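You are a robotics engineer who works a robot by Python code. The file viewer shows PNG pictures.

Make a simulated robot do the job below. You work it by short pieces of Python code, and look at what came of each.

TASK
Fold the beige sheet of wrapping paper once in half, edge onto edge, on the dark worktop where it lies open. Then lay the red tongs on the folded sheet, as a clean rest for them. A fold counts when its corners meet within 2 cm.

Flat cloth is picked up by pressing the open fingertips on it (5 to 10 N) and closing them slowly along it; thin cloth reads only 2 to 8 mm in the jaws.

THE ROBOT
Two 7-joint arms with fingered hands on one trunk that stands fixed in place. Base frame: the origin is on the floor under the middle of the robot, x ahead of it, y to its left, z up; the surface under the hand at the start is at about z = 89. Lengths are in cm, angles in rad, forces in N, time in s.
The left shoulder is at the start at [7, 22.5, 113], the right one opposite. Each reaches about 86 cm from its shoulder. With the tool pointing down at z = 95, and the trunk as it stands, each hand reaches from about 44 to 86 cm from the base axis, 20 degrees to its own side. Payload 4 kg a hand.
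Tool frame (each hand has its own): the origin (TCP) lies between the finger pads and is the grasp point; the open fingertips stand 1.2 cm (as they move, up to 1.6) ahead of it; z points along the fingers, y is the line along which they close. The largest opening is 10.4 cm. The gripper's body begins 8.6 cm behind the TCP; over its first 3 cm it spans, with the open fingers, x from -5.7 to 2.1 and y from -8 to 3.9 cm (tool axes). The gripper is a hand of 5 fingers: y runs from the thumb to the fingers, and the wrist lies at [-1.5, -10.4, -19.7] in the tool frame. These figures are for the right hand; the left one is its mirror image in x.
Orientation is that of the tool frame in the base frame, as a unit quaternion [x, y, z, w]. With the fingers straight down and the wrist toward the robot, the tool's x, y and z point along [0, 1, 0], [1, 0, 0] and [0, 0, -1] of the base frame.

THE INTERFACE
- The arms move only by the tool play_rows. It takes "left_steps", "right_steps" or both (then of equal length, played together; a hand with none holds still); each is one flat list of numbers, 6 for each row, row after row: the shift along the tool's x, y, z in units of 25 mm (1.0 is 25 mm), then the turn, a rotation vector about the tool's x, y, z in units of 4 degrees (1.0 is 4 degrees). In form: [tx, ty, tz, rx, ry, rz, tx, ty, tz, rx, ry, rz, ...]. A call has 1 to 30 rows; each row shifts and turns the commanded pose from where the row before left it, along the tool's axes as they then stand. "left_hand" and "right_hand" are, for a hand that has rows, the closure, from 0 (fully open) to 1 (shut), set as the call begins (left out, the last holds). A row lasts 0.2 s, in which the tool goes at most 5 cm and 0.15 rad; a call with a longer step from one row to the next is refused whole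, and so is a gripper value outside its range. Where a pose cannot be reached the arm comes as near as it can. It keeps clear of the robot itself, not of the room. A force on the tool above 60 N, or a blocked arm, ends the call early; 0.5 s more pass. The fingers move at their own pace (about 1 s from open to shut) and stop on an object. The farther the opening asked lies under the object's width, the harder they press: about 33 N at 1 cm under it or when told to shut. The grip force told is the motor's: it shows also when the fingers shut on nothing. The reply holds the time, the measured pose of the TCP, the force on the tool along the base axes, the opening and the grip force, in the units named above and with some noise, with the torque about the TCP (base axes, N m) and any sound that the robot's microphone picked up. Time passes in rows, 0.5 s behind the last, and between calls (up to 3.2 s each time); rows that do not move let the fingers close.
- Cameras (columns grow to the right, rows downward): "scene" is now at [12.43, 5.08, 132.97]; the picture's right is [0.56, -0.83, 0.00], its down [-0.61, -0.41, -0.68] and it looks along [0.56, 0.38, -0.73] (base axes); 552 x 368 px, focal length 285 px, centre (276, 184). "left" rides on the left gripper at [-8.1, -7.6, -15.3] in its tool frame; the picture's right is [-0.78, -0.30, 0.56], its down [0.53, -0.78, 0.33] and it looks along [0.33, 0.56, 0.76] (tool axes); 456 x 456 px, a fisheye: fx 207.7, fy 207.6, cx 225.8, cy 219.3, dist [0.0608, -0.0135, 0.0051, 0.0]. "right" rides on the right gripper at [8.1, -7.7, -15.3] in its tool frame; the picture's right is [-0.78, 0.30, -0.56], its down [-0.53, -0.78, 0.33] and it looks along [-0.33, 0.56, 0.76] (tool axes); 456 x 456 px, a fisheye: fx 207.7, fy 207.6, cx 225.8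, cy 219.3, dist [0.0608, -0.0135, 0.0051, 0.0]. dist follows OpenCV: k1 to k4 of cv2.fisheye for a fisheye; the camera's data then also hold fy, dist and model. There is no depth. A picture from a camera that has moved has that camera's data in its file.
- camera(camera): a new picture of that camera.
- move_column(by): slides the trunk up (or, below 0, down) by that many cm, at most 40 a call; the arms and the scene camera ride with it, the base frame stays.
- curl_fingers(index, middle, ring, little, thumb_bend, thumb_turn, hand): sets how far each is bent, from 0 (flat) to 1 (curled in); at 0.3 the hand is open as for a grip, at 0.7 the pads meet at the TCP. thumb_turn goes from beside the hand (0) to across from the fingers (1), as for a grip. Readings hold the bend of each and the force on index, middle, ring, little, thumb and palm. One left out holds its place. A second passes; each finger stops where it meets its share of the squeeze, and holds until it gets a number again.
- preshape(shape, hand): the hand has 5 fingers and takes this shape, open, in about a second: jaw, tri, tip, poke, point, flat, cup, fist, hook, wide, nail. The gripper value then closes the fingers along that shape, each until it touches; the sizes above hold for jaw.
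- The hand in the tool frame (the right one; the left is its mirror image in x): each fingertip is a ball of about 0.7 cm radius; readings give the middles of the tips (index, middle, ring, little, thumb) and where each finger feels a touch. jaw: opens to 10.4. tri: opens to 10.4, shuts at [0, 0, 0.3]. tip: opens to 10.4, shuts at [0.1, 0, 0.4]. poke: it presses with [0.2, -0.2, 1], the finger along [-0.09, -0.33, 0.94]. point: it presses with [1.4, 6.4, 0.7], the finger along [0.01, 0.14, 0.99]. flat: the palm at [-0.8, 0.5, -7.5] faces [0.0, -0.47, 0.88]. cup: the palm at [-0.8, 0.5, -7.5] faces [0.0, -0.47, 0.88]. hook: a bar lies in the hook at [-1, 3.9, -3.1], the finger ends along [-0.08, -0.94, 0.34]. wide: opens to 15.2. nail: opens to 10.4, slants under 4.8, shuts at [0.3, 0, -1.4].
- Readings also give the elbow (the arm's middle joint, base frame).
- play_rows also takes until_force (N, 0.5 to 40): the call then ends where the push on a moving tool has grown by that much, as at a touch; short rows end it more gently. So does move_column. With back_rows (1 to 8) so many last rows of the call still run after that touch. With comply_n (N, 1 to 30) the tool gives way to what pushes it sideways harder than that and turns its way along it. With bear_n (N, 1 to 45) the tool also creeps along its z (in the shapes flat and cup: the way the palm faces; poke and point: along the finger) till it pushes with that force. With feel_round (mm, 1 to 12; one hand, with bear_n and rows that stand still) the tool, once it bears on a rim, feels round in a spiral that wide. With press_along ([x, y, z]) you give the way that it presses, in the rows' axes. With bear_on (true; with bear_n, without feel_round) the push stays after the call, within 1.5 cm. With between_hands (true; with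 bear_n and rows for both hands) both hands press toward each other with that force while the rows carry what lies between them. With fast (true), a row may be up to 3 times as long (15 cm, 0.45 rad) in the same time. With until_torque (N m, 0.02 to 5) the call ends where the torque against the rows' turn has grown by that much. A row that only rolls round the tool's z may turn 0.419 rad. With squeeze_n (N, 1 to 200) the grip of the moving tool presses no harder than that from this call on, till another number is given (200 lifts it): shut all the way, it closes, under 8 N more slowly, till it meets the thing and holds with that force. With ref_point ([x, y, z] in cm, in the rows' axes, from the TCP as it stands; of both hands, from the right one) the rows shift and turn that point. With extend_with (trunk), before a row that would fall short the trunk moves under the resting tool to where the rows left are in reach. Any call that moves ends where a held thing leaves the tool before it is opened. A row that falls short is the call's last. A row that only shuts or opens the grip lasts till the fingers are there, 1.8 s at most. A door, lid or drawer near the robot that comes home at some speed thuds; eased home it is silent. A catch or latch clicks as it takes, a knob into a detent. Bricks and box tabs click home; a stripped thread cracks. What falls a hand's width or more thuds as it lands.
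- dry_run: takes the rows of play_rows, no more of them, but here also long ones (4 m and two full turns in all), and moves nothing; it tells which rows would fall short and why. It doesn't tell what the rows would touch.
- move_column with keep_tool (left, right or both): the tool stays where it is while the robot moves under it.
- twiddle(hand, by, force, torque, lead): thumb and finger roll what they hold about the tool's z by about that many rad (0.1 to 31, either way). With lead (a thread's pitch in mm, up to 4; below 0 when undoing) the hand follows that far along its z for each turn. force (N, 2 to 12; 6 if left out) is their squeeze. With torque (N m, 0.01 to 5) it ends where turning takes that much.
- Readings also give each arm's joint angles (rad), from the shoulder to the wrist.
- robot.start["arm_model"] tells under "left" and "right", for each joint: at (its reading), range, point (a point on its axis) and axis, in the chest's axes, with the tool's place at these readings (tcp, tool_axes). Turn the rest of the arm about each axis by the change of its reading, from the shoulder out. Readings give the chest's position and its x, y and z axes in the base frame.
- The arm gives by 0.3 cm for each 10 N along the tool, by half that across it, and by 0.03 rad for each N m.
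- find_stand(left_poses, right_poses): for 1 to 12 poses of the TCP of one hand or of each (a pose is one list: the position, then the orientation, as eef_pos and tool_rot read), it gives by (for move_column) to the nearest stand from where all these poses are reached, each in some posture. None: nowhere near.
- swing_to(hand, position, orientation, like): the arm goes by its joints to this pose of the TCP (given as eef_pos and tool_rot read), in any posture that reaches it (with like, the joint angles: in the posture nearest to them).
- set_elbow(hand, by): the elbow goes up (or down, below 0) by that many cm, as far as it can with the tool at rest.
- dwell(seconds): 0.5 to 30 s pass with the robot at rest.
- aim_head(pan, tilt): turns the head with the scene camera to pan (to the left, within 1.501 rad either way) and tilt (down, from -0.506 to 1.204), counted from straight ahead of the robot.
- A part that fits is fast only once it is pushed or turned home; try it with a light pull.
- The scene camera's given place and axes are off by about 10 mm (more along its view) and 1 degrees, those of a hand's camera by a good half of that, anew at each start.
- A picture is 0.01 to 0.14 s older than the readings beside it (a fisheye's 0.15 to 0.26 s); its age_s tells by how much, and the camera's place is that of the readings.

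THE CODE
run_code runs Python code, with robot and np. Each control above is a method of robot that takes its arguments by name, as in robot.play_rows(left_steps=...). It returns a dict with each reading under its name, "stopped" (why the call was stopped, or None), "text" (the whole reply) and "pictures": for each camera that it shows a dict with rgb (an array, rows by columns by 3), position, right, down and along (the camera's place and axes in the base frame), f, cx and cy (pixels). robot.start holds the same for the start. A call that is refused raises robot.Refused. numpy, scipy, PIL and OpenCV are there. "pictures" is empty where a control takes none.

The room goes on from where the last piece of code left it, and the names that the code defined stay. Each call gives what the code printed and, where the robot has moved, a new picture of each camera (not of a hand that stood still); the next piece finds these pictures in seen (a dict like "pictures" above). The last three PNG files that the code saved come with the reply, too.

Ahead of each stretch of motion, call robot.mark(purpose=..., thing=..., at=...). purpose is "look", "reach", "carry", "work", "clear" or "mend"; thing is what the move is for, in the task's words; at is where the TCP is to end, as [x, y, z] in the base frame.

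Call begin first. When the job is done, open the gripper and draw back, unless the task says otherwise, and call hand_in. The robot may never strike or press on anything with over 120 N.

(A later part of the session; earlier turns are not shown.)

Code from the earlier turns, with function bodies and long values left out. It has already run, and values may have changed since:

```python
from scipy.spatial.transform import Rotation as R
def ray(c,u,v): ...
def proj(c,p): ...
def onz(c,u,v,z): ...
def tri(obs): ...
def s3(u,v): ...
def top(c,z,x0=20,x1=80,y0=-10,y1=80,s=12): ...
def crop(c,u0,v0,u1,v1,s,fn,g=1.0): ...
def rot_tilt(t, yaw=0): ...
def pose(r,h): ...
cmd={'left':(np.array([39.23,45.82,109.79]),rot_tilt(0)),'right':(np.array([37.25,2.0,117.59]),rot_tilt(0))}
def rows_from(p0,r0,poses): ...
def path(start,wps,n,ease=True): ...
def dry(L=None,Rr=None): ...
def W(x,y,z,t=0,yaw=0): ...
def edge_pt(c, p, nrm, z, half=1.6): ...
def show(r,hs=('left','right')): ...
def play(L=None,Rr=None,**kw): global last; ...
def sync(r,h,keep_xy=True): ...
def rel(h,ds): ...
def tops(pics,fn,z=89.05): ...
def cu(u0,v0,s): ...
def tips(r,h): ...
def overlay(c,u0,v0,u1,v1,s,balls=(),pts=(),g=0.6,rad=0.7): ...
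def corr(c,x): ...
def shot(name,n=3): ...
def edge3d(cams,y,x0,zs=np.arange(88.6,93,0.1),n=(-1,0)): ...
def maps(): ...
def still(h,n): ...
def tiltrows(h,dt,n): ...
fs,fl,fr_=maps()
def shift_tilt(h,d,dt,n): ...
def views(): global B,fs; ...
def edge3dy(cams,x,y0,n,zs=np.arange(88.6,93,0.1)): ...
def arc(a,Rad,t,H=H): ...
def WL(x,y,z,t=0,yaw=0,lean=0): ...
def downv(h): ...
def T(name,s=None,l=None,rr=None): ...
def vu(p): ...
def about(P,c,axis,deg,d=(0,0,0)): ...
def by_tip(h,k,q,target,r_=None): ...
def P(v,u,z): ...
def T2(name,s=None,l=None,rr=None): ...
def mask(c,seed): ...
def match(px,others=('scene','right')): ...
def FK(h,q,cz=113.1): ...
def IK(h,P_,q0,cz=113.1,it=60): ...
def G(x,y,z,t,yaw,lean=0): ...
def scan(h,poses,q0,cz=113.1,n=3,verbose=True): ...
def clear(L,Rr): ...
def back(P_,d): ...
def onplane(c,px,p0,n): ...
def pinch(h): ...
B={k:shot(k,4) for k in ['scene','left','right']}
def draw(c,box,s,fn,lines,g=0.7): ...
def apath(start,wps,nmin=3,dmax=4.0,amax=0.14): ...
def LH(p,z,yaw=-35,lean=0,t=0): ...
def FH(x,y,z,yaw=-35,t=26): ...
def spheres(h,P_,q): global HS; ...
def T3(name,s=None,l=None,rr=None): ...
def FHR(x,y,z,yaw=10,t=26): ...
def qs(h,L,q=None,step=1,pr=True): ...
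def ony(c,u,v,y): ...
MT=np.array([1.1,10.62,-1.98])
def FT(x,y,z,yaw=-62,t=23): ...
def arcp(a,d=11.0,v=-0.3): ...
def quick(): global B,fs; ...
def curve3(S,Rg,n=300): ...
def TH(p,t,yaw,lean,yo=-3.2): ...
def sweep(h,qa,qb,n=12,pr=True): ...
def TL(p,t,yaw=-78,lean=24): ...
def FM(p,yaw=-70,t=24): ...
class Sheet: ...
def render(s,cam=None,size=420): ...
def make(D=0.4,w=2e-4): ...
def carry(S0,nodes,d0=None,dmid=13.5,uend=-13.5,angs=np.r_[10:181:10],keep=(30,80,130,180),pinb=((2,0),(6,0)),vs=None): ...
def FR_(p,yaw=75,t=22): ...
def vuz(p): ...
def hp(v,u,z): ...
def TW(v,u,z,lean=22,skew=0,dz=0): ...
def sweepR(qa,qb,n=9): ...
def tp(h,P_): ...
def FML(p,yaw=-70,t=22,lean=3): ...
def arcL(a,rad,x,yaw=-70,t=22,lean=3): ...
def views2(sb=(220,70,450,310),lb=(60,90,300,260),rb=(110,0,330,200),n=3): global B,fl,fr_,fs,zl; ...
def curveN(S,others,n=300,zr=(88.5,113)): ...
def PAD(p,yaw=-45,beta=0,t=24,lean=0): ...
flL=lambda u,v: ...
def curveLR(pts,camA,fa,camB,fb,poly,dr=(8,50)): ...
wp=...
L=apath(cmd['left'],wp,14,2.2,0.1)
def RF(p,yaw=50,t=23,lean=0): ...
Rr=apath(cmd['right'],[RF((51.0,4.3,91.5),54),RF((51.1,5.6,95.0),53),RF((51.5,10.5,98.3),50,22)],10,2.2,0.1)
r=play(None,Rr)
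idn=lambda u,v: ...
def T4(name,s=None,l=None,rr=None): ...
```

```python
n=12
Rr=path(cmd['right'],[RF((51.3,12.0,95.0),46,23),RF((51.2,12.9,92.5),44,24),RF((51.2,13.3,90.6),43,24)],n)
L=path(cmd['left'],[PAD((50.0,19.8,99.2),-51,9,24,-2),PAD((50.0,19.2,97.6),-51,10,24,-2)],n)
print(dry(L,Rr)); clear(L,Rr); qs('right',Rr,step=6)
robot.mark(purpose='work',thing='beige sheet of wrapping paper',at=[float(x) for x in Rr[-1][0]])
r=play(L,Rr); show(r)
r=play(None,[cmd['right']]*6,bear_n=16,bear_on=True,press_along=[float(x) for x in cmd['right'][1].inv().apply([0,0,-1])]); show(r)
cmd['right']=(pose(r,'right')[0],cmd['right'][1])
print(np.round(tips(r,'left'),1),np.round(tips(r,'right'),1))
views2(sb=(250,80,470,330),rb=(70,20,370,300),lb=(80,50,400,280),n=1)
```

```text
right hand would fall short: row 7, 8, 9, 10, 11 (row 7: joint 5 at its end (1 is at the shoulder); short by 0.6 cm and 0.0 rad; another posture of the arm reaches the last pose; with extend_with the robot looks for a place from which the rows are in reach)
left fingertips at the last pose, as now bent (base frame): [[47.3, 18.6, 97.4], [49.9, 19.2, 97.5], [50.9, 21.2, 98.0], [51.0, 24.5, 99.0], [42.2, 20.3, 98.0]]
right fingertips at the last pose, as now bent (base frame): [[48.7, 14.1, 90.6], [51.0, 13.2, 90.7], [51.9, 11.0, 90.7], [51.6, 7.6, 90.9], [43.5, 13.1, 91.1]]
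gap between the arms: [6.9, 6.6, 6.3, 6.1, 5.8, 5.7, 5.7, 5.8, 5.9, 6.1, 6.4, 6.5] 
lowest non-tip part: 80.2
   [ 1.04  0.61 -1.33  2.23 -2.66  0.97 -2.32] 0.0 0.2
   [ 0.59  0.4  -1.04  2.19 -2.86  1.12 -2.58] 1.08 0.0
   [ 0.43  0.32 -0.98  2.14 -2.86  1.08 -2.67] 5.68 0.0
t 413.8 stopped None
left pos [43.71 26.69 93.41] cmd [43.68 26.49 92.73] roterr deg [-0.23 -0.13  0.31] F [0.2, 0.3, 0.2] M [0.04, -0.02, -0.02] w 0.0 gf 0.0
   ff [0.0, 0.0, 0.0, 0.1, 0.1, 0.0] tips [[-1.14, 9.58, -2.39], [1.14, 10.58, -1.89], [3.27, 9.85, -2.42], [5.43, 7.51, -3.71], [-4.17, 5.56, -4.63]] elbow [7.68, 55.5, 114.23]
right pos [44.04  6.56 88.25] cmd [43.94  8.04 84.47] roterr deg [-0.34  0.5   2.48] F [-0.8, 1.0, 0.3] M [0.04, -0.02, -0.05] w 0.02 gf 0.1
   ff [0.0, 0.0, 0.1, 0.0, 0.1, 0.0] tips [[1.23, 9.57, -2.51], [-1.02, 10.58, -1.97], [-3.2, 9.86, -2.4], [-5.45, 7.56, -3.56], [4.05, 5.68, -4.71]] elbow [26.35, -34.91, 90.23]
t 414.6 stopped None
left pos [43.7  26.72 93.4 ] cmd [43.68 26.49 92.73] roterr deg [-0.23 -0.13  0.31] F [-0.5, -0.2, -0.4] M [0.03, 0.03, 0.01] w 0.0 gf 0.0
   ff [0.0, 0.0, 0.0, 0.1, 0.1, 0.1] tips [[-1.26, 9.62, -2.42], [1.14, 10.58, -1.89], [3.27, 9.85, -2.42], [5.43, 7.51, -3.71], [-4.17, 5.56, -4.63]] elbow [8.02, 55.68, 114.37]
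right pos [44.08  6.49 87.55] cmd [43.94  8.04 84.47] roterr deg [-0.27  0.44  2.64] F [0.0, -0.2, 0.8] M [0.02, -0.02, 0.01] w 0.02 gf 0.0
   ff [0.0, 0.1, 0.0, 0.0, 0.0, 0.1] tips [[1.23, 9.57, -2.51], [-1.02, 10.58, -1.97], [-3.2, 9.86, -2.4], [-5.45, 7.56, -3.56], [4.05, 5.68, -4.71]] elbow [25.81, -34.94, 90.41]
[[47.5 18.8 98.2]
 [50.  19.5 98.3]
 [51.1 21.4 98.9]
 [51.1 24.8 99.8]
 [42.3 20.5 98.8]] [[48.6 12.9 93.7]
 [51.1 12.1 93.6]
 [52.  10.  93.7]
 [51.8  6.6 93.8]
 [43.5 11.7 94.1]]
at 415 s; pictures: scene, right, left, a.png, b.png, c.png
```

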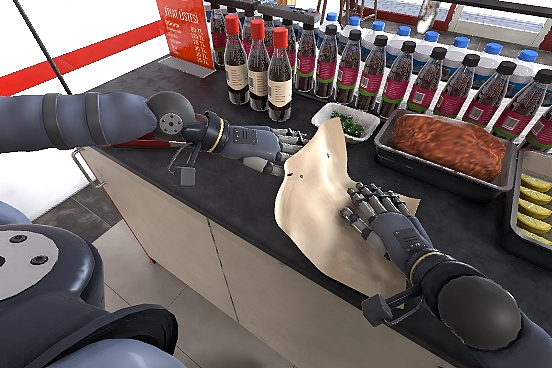

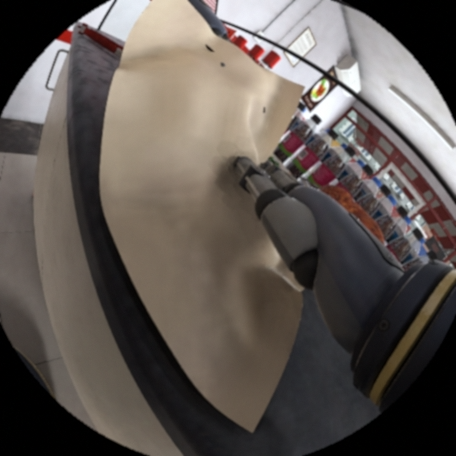

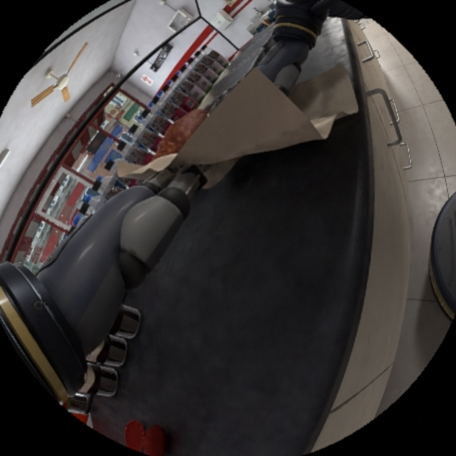

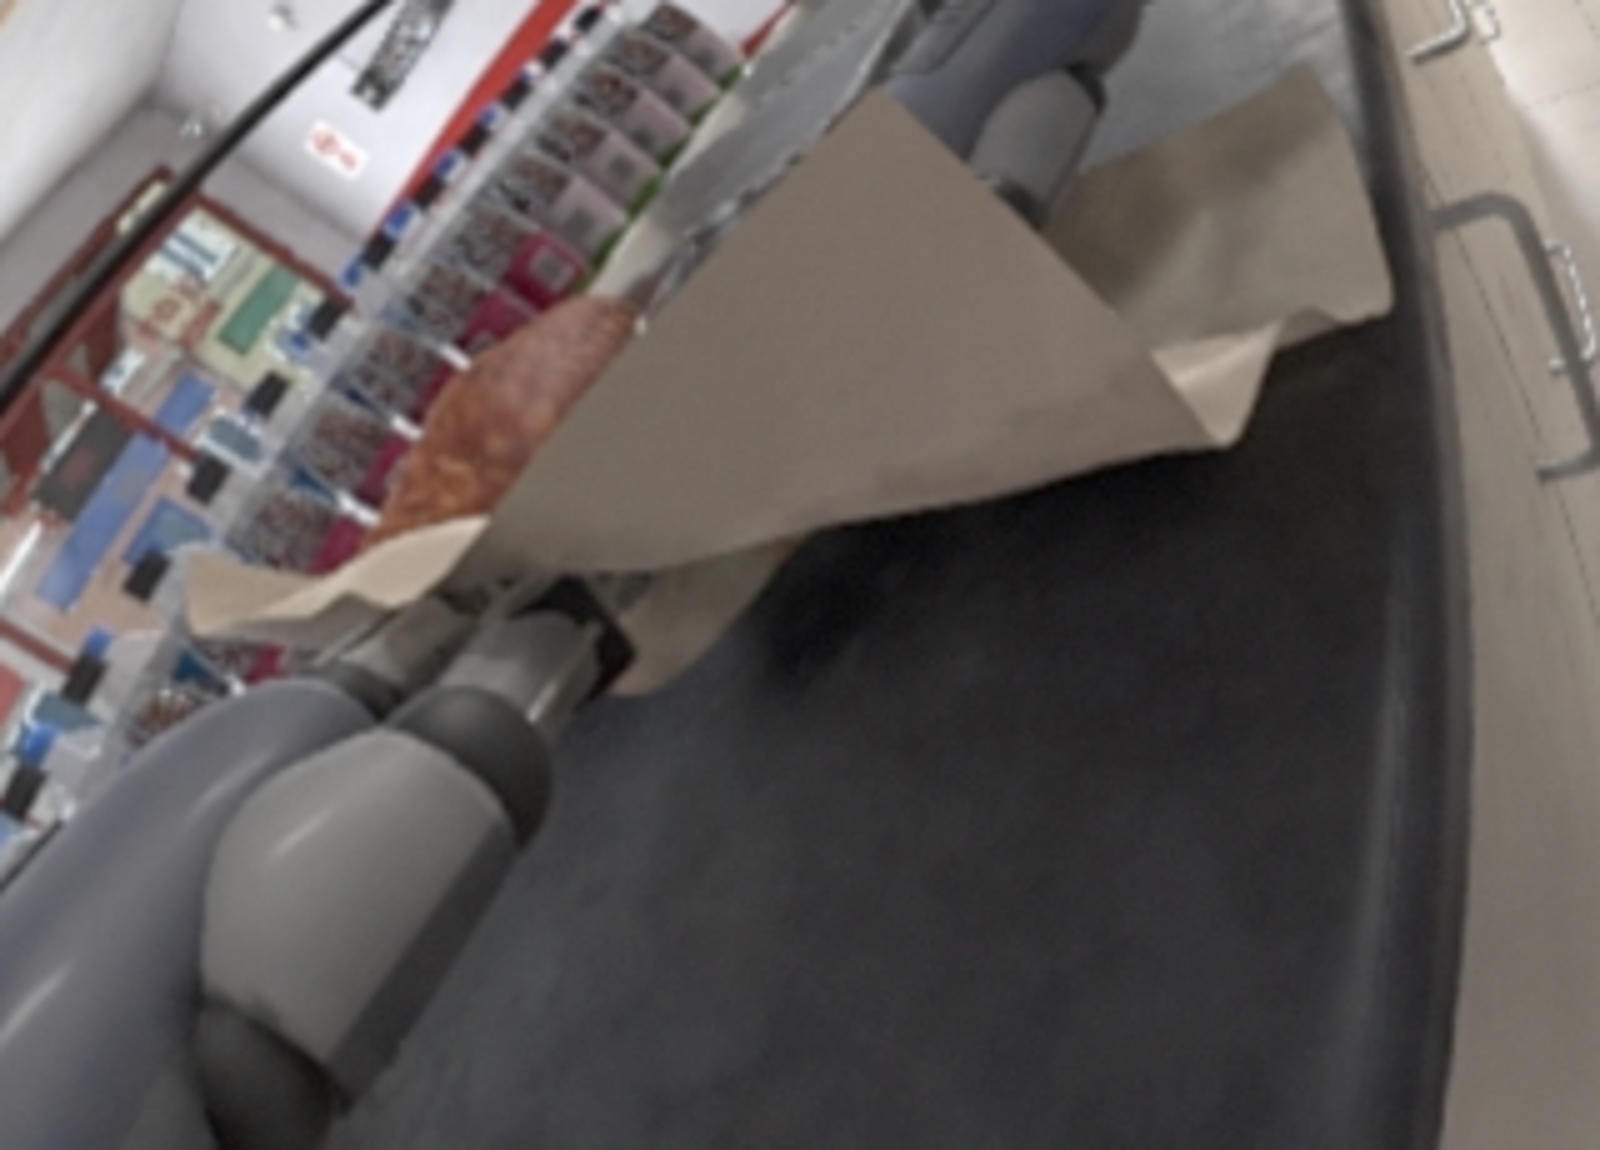

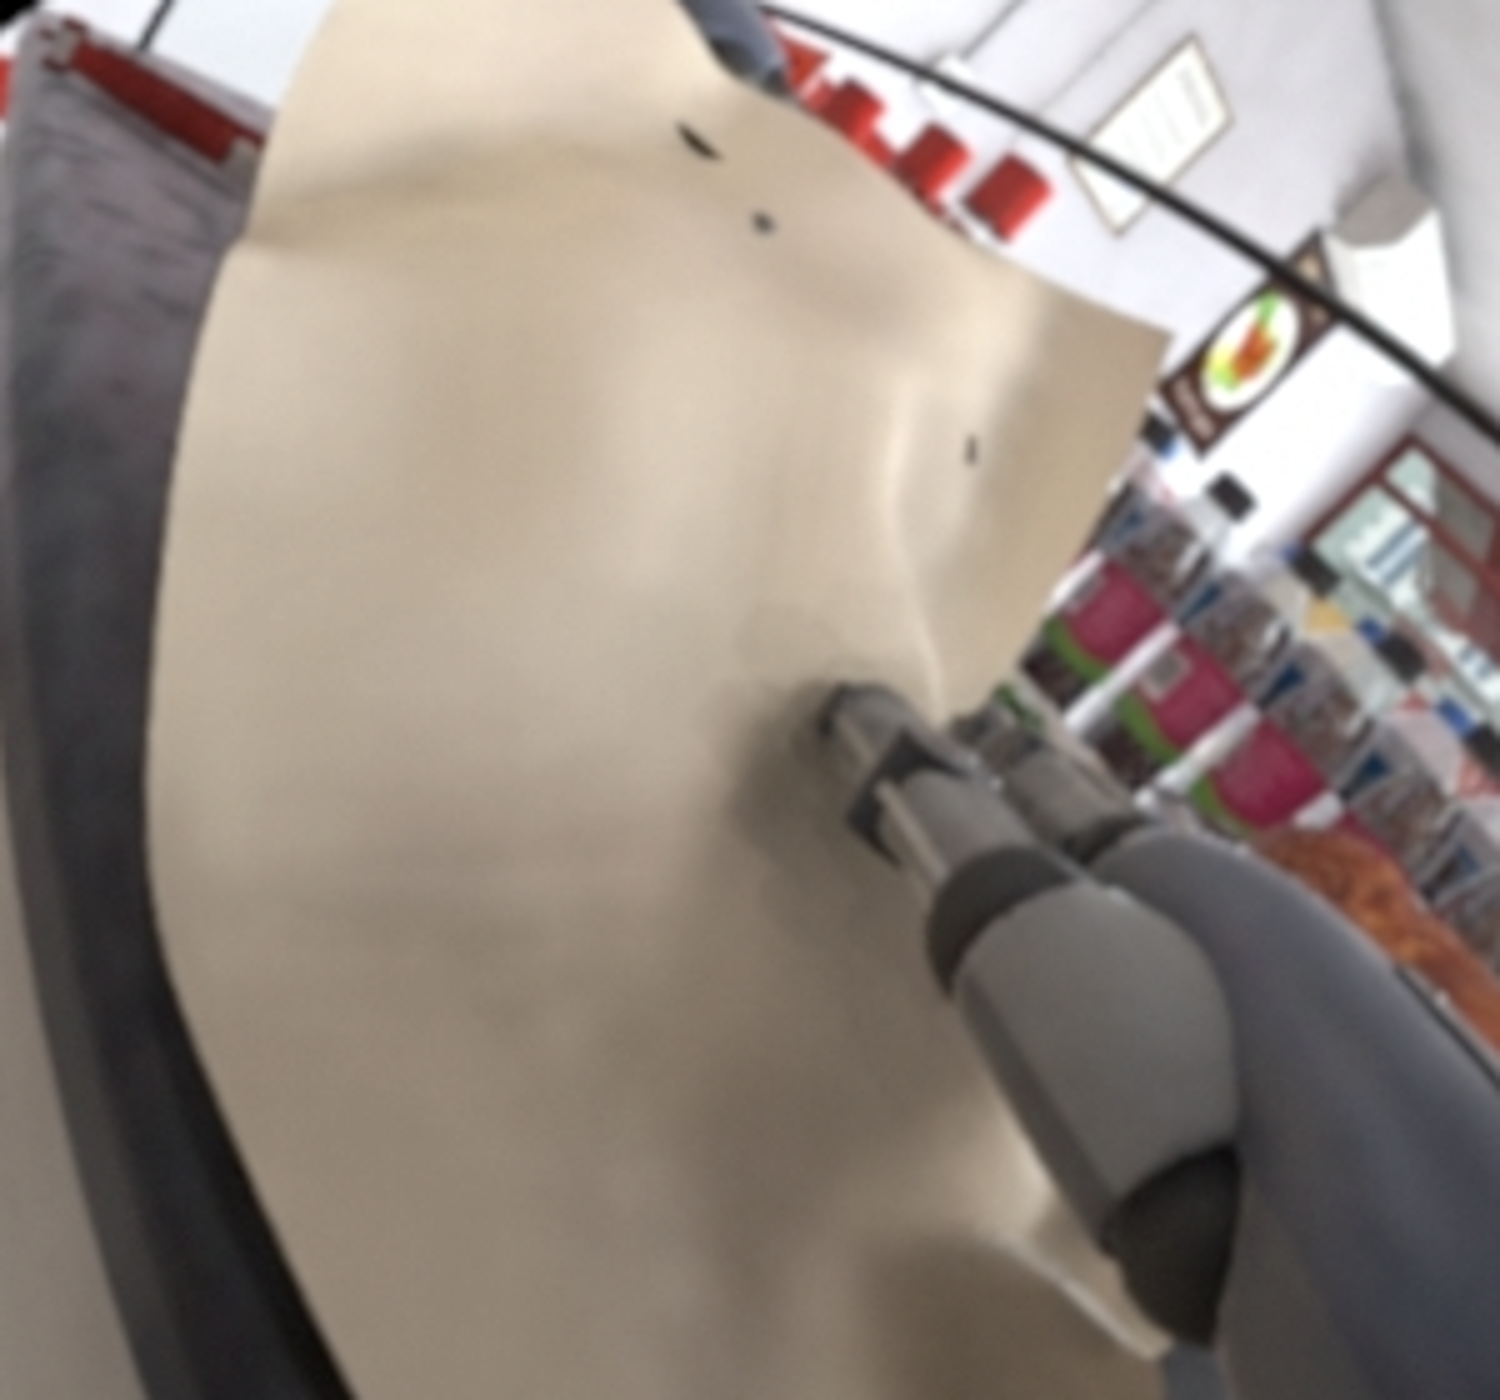

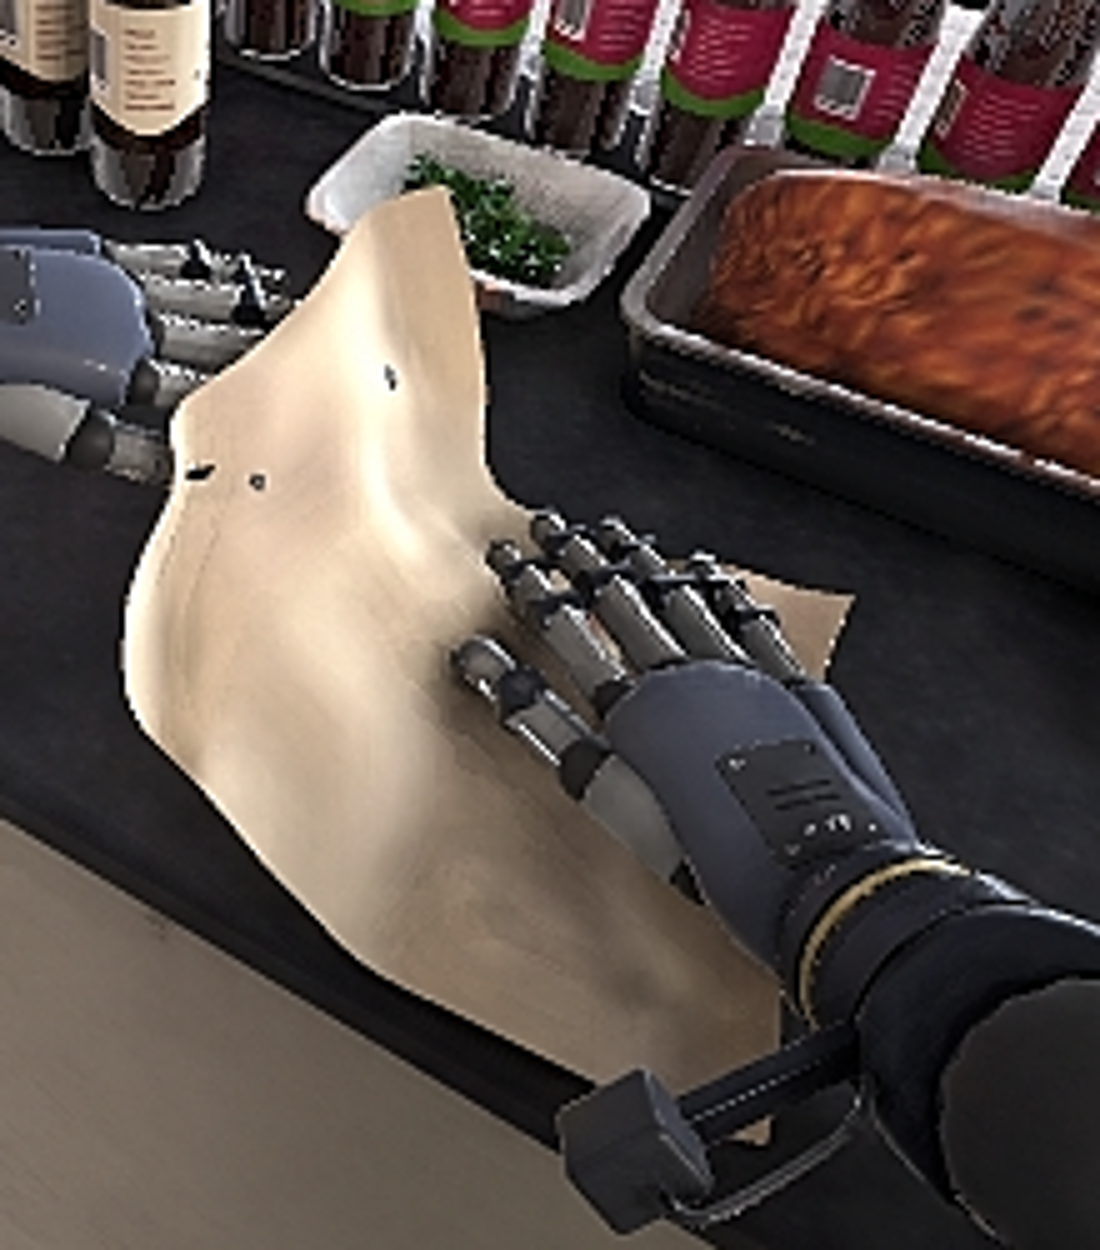

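```python
print(r['text'][:700]); print(r['right_joint angles'],r['chest position'])
cmd['right']=pose(r,'right'); cmd['left']=pose(r,'left')
for yw in (40,48,56,64):
    for t in (5,12,18,23):
        P_=RF((51.2,13.3,89.8),yw,t)
        o=qs('right',path(cmd['right'],[P_],8,ease=False),pr=False); q_=o[-1][0]
        el=IK('right',P_,q_,r['chest position'][2],it=5)[3]
        print(yw,t,np.round(q_,2),round(o[-1][1],1),'elbow',np.round(el[3],0) if len(el)>3 else el, dry(None,[P_])[:60].replace('\n',' '))
```

```text
t: 414.6
left_eef_pos: [43.7, 26.72, 93.4]
left_tool_rot: [0.935, 0.317, 0.114, 0.111]
left_contact_force: [-0.5, -0.2, -0.4]
left_mean force: [-0.1, -0.01, -0.49]
left_moment: [0.03, 0.03, 0.01]
left_grip_width: 0.0
left_grasp_force: 0.0
left_shape: flat
left_bend: [0.0, 0.0, 0.0, 0.0, 0.71, 0.0]
left_finger forces: [0.0, 0.0, 0.0, 0.1, 0.1, 0.1]
left_fingertips: [[-1.26, 9.62, -2.42], [1.14, 10.58, -1.89], [3.27, 9.85, -2.42], [5.43, 7.51, -3.71], [-4.17, 5.56, -4.63]]
left_joint angles: [1.14, 1.607, -1.328, 2.251, 1.705, -0.49, -0.473]
left_elbow: [8.02, 55.68, 114.37]
right_eef_pos: [44.08, 6.49, 87.55]
right_tool_rot: [0.37, 0.907, 0.189, 0.076]
right_contact_force: [0.0, -0.2, 0.8]
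ri
[0.639, 0.445, -1.086, 2.192, -2.866, 1.082, -2.532] [0.06, 0.0, 114.3]
40 5 [ 1.3   0.36 -1.6   2.1  -2.51  1.24 -2.  ] 0.0 elbow [ 37. -32. 106.] every row is in reach right fingertips at the last pose, as 
40 12 [ 1.29  0.39 -1.7   2.13 -2.73  1.15 -1.87] 0.0 elbow [ 37. -33. 106.] every row is in reach right fingertips at the last pose, as 
40 18 [ 1.08  0.43 -1.6   2.13 -2.86  1.14 -1.96] 2.7 elbow [ 34. -34. 100.] right hand would fall short: row 1 (row 1: joint 5 at its en
40 23 [ 0.58  0.37 -1.17  2.14 -2.86  1.12 -2.41] 8.8 elbow [ 25. -33.  89.] right hand would fall short: row 1 (row 1: joint 5 at its en
48 5 [ 1.08  0.42 -1.36  2.08 -2.46  1.23 -2.38] 0.0 elbow [ 34. -34. 100.] every row is in reach right fingertips at the last pose, as 
48 12 [ 0.98  0.46 -1.36  2.11 -2.64  1.11 -2.36] 0.0 elbow [ 33. -36.  98.] every row is in reach right fingertips at the last pose, as 
48 18 [ 0.65  0.42 -1.11  2.11 -2.78  1.09 -2.61] 0.0 elbow [ 26. -34.  90.] every row is in reach right fingertips at the last pose, as 
48 23 [ 0.51  0.4  -1.03  2.1  -2.86  0.98 -2.69] 0.0 elbow [ 23. -34.  88.] every row is in reach right fingertips at the last pose, as 
56 5 [ 1.01  0.45 -1.25  2.03 -2.34  1.17 -2.66] 0.0 elbow [ 33. -35.  99.] every row is in reach right fingertips at the last pose, as 
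56 12 [ 0.92  0.5  -1.25  2.06 -2.46  1.02 -2.65] 0.0 elbow [ 31. -37.  97.] every row is in reach right fingertips at the last pose, as 
56 18 [ 0.83  0.53 -1.23  2.06 -2.57  0.89 -2.66] 0.0 elbow [ 29. -38.  95.] every row is in reach right fingertips at the last pose, as 
56 23 [ 0.73  0.54 -1.19  2.05 -2.65  0.79 -2.69] 0.0 elbow [ 27. -38.  93.] every row is in reach right fingertips at the last pose, as 
64 5 [ 1.39  0.53 -1.64  1.96 -2.09  0.8  -2.68] 0.0 elbow [ 36. -37. 109.] every row is in reach right fingertips at the last pose, as 
64 12 [ 1.27  0.58 -1.6   1.98 -2.24  0.69 -2.66] 0.0 elbow [ 34. -39. 106.] every row is in reach right fingertips at the last pose, as 
64 18 [ 1.16  0.61 -1.56  1.98 -2.36  0.6  -2.65] 0.0 elbow [ 33. -40. 103.] every row is in reach right fingertips at the last pose, as 
64 23 [ 1.06  0.63 -1.52  1.97 -2.46  0.51 -2.65] 0.0 elbow [ 31. -40. 101.] every row is in reach right fingertips at the last pose, as
at 415 s; pictures: scene
```

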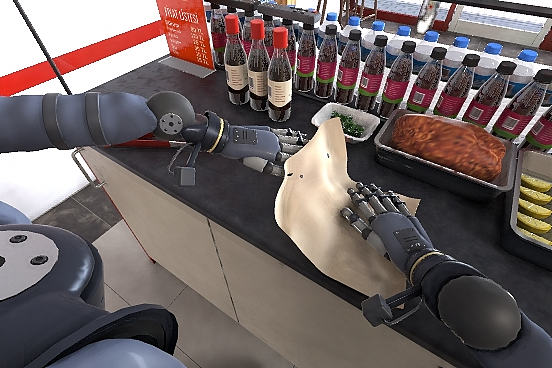

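```python
def elb(h,L):
    o=qs(h,L,pr=False); return [np.round(FK(h,x[0],r['chest position'][2])[2][3],0).tolist() for x in o[::3]+[o[-1]]], np.round(o[-1][0],2), round(max(x[1] for x in o),2)
for yw,t,ln in [(58,17,0),(58,17,-5),(60,19,-3),(62,20,-3),(62,22,0)]:
    P_=RF((51.2,13.6,90.5),yw,t,ln)
    Rr=path(cmd['right'],[RF((51.2,12.6,92.9),(46+yw)/2+2,(23+t)/2-1,ln/2),P_],9)
    print(yw,t,ln,elb('right',Rr),dry(None,Rr)[:50].replace('\n',' ')); print('   ',np.round(tp('right',P_),1).tolist())
```

```text
58 17 0 ([[25.0, -35.0, 90.0], [28.0, -37.0, 94.0], [30.0, -38.0, 97.0], [31.0, -38.0, 97.0]], array([ 0.93,  0.54, -1.3 ,  2.05, -2.49,  0.87, -2.65]), np.float64(0.01)) every row is in reach right fingertips at the last
    [[48.6, 13.9, 90.7], [51.1, 13.6, 90.5], [52.5, 11.8, 90.7], [53.1, 8.4, 91.1], [43.9, 11.6, 91.7]]
58 17 -5 ([[25.0, -35.0, 90.0], [28.0, -37.0, 94.0], [30.0, -38.0, 97.0], [31.0, -38.0, 97.0]], array([ 0.92,  0.53, -1.3 ,  2.07, -2.58,  0.91, -2.66]), np.float64(0.01)) every row is in reach right fingertips at the last
    [[48.6, 13.9, 90.5], [51.1, 13.6, 90.5], [52.5, 11.8, 90.9], [53.0, 8.5, 91.5], [43.8, 11.7, 91.2]]
60 19 -3 ([[25.0, -35.0, 89.0], [28.0, -38.0, 94.0], [31.0, -39.0, 98.0], [31.0, -39.0, 98.0]], array([ 0.97,  0.57, -1.36,  2.04, -2.53,  0.78, -2.66]), np.float64(0.01)) every row is in reach right fingertips at the last
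    [[48.6, 13.8, 90.5], [51.1, 13.6, 90.5], [52.6, 11.8, 90.8], [53.2, 8.5, 91.2], [43.9, 11.4, 91.2]]
62 20 -3 ([[25.0, -35.0, 89.0], [29.0, -38.0, 95.0], [31.0, -39.0, 99.0], [32.0, -39.0, 100.0]], array([ 1.03,  0.59, -1.44,  2.02, -2.5 ,  0.69, -2.65]), np.float64(0.01)) every row is in reach right fingertips at the last
    [[48.6, 13.7, 90.5], [51.1, 13.6, 90.5], [52.6, 11.9, 90.7], [53.4, 8.6, 91.2], [44.0, 11.1, 91.1]]
62 22 0 ([[25.0, -35.0, 89.0], [28.0, -38.0, 95.0], [31.0, -40.0, 99.0], [31.0, -40.0, 99.0]], array([ 1.01,  0.6 , -1.43,  2.  , -2.48,  0.62, -2.65]), np.float64(0.01)) every row is in reach right fingertips at the last
    [[48.6, 13.7, 90.6], [51.1, 13.6, 90.5], [52.6, 11.9, 90.6], [53.4, 8.5, 90.8], [44.0, 11.1, 91.2]]
at 415 s; pictures: scene
```

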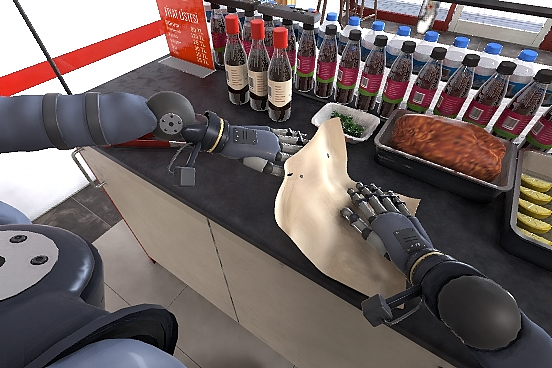

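```python
print('FR',np.round(onz(B['scene'],*fs(853,597),89.3),1))
T4('NR',fs(768,1143),fl(1312,68),(253,433))
T4('FL',fs(445,185),fl(190,558),fr_(1172,333))
T4('NL',fs(128,600),fl(876,85),None)
far=curveN([(470,280),(485,400),(490,475),(525,510)],[(B['right'],fr_,[(1172,333),(1100,500),(1020,650),(960,720),(930,800)])])
near=curveN([(130,710),(200,790),(280,885),(360,960),(480,1025),(570,1075)],[(B['left'],fl,[(876,85),(1050,240),(1225,445),(1270,345),(1300,315),(1390,310),(1350,170),(1312,68)]),(B['right'],idn,[(137,20),(125,45),(119,68),(110,87),(103,130),(99,180),(103,215),(120,260),(140,300),(195,385),(253,433)])])
```

```text
FR [58.8  1.1 89.3]
NR [34.5 -2.3 90.8] err 3.4
FL [ 54.2  19.8 104.6] err 0.7
NL [ 33.8  19.9 101.8] err 0.1
(470, 280) [62.4 20.7 94.7] [0.6]
(485, 400) [53.6 16.4 96.4] [0.]
(490, 475) [51.5 14.9 94.8] [0.]
(525, 510) [48.9 12.7 96.4] [8.1]
(130, 710) [33.5 19.7 96.8] [0.6 0.8]
(200, 790) [33.  16.7 95.3] [1.3 2.4]
(280, 885) [32.8 13.5 92.9] [0.9 1.4]
(360, 960) [33.  10.5 90.8] [1.9 0.9]
(480, 1025) [34.   6.4 89. ] [0.6 1.5]
(570, 1075) [34.   3.4 89.1] [1.7 4.2]
at 415 s; pictures: none, as the robot has not moved
```

```python
n=9
Rr=path(cmd['right'],[RF((51.5,12.5,92.8),55,20,-1.5),RF((52.0,13.2,90.6),60,19,-3)],n)
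L=path(cmd['left'],[PAD((50.8,19.0,97.0),-50,10,24,-3)],n)
txt=dry(L,Rr); print(txt)
assert 'short' not in txt
robot.mark(purpose='work',thing='beige sheet of wrapping paper',at=[float(x) for x in Rr[-1][0]])
r=play(L,Rr); show(r)
assert np.linalg.norm(pose(r,'right')[0]-cmd['right'][0])<0.8
r=play(None,[cmd['right']]*6,bear_n=16,bear_on=True,press_along=[float(x) for x in cmd['right'][1].inv().apply([0,0,-1])]); show(r)
cmd['right']=(pose(r,'right')[0],cmd['right'][1])
print(np.round(tips(r,'left'),1),np.round(tips(r,'right'),1))
views2(sb=(250,80,470,330),rb=(50,0,370,300),lb=(80,30,400,260),n=1)
```

```text
every row is in reach
left fingertips at the last pose, as now bent (base frame): [[48.1, 18.5, 96.8], [50.6, 19.0, 97.0], [51.6, 21.0, 97.6], [51.7, 24.4, 98.6], [42.9, 20.0, 97.5]]
right fingertips at the last pose, as now bent (base frame): [[49.5, 13.5, 90.5], [51.9, 13.3, 90.5], [53.4, 11.5, 90.8], [54.1, 8.2, 91.3], [44.8, 11.1, 91.2]]
t 417.6 stopped None
left pos [44.18 26.4  92.06] cmd [44.45 26.25 92.1 ] roterr deg [-0.07  0.34 -0.65] F [-0.3, 0.9, -0.3] M [0.02, 0.0, 0.01] w 0.0 gf 0.0
   ff [0.1, 0.1, 0.0, 0.0, 0.0, 0.0] tips [[-1.26, 9.62, -2.42], [0.98, 10.61, -1.89], [3.27, 9.85, -2.42], [5.43, 7.51, -3.71], [-4.17, 5.56, -4.63]] elbow [8.83, 55.33, 113.92]
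right pos [46.58  5.51 85.16] cmd [46.59  5.47 85.22] roterr deg [-0.16 -0.02 -0.62] F [0.6, -0.2, 1.8] M [0.11, -0.05, 0.01] w 0.02 gf 0.1
   ff [0.0, 0.0, 0.0, 0.0, 0.1, 0.0] tips [[1.23, 9.57, -2.51], [-1.02, 10.58, -1.97], [-3.2, 9.86, -2.4], [-5.45, 7.56, -3.56], [4.04, 5.68, -4.67]] elbow [29.5, -38.24, 96.05]
t 419.4 stopped None
left pos [44.22 26.25 92.11] cmd [44.45 26.25 92.1 ] roterr deg [ 0.11  0.31 -0.22] F [0.3, 0.0, 0.6] M [-0.01, 0.05, 0.06] w 0.0 gf 0.1
   ff [0.1, 0.0, 0.0, 0.0, 0.0, 0.0] tips [[-1.13, 9.67, -2.43], [0.98, 10.61, -1.89], [3.27, 9.85, -2.42], [5.43, 7.51, -3.71], [-4.17, 5.56, -4.63]] elbow [8.83, 55.33, 113.92]
right pos [46.63  5.66 83.83] cmd [46.59  5.47 85.22] roterr deg [ 1.22 -0.67 -0.4 ] F [-0.6, 2.0, 10.5] M [0.55, -0.16, -0.01] w 0.02 gf 0.0
   ff [0.1, 0.3, 0.0, 0.0, 0.0, 0.0] tips [[1.15, 9.72, -2.61], [-1.19, 10.74, -2.11], [-3.43, 9.8, -2.5], [-5.45, 7.56, -3.56], [4.19, 5.59, -4.79]] elbow [29.07, -38.5, 95.4]
[[48.1 18.3 96.9]
 [50.5 18.8 96.9]
 [51.6 20.9 97.6]
 [51.6 24.2 98.5]
 [42.8 19.9 97.3]] [[49.5 13.5 89.6]
 [52.1 13.2 89.6]
 [53.5 11.2 89.8]
 [54.   8.1 90.1]
 [44.5 11.  90. ]]
at 421 s; pictures: scene, right, left, a.png, b.png, c.png
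```

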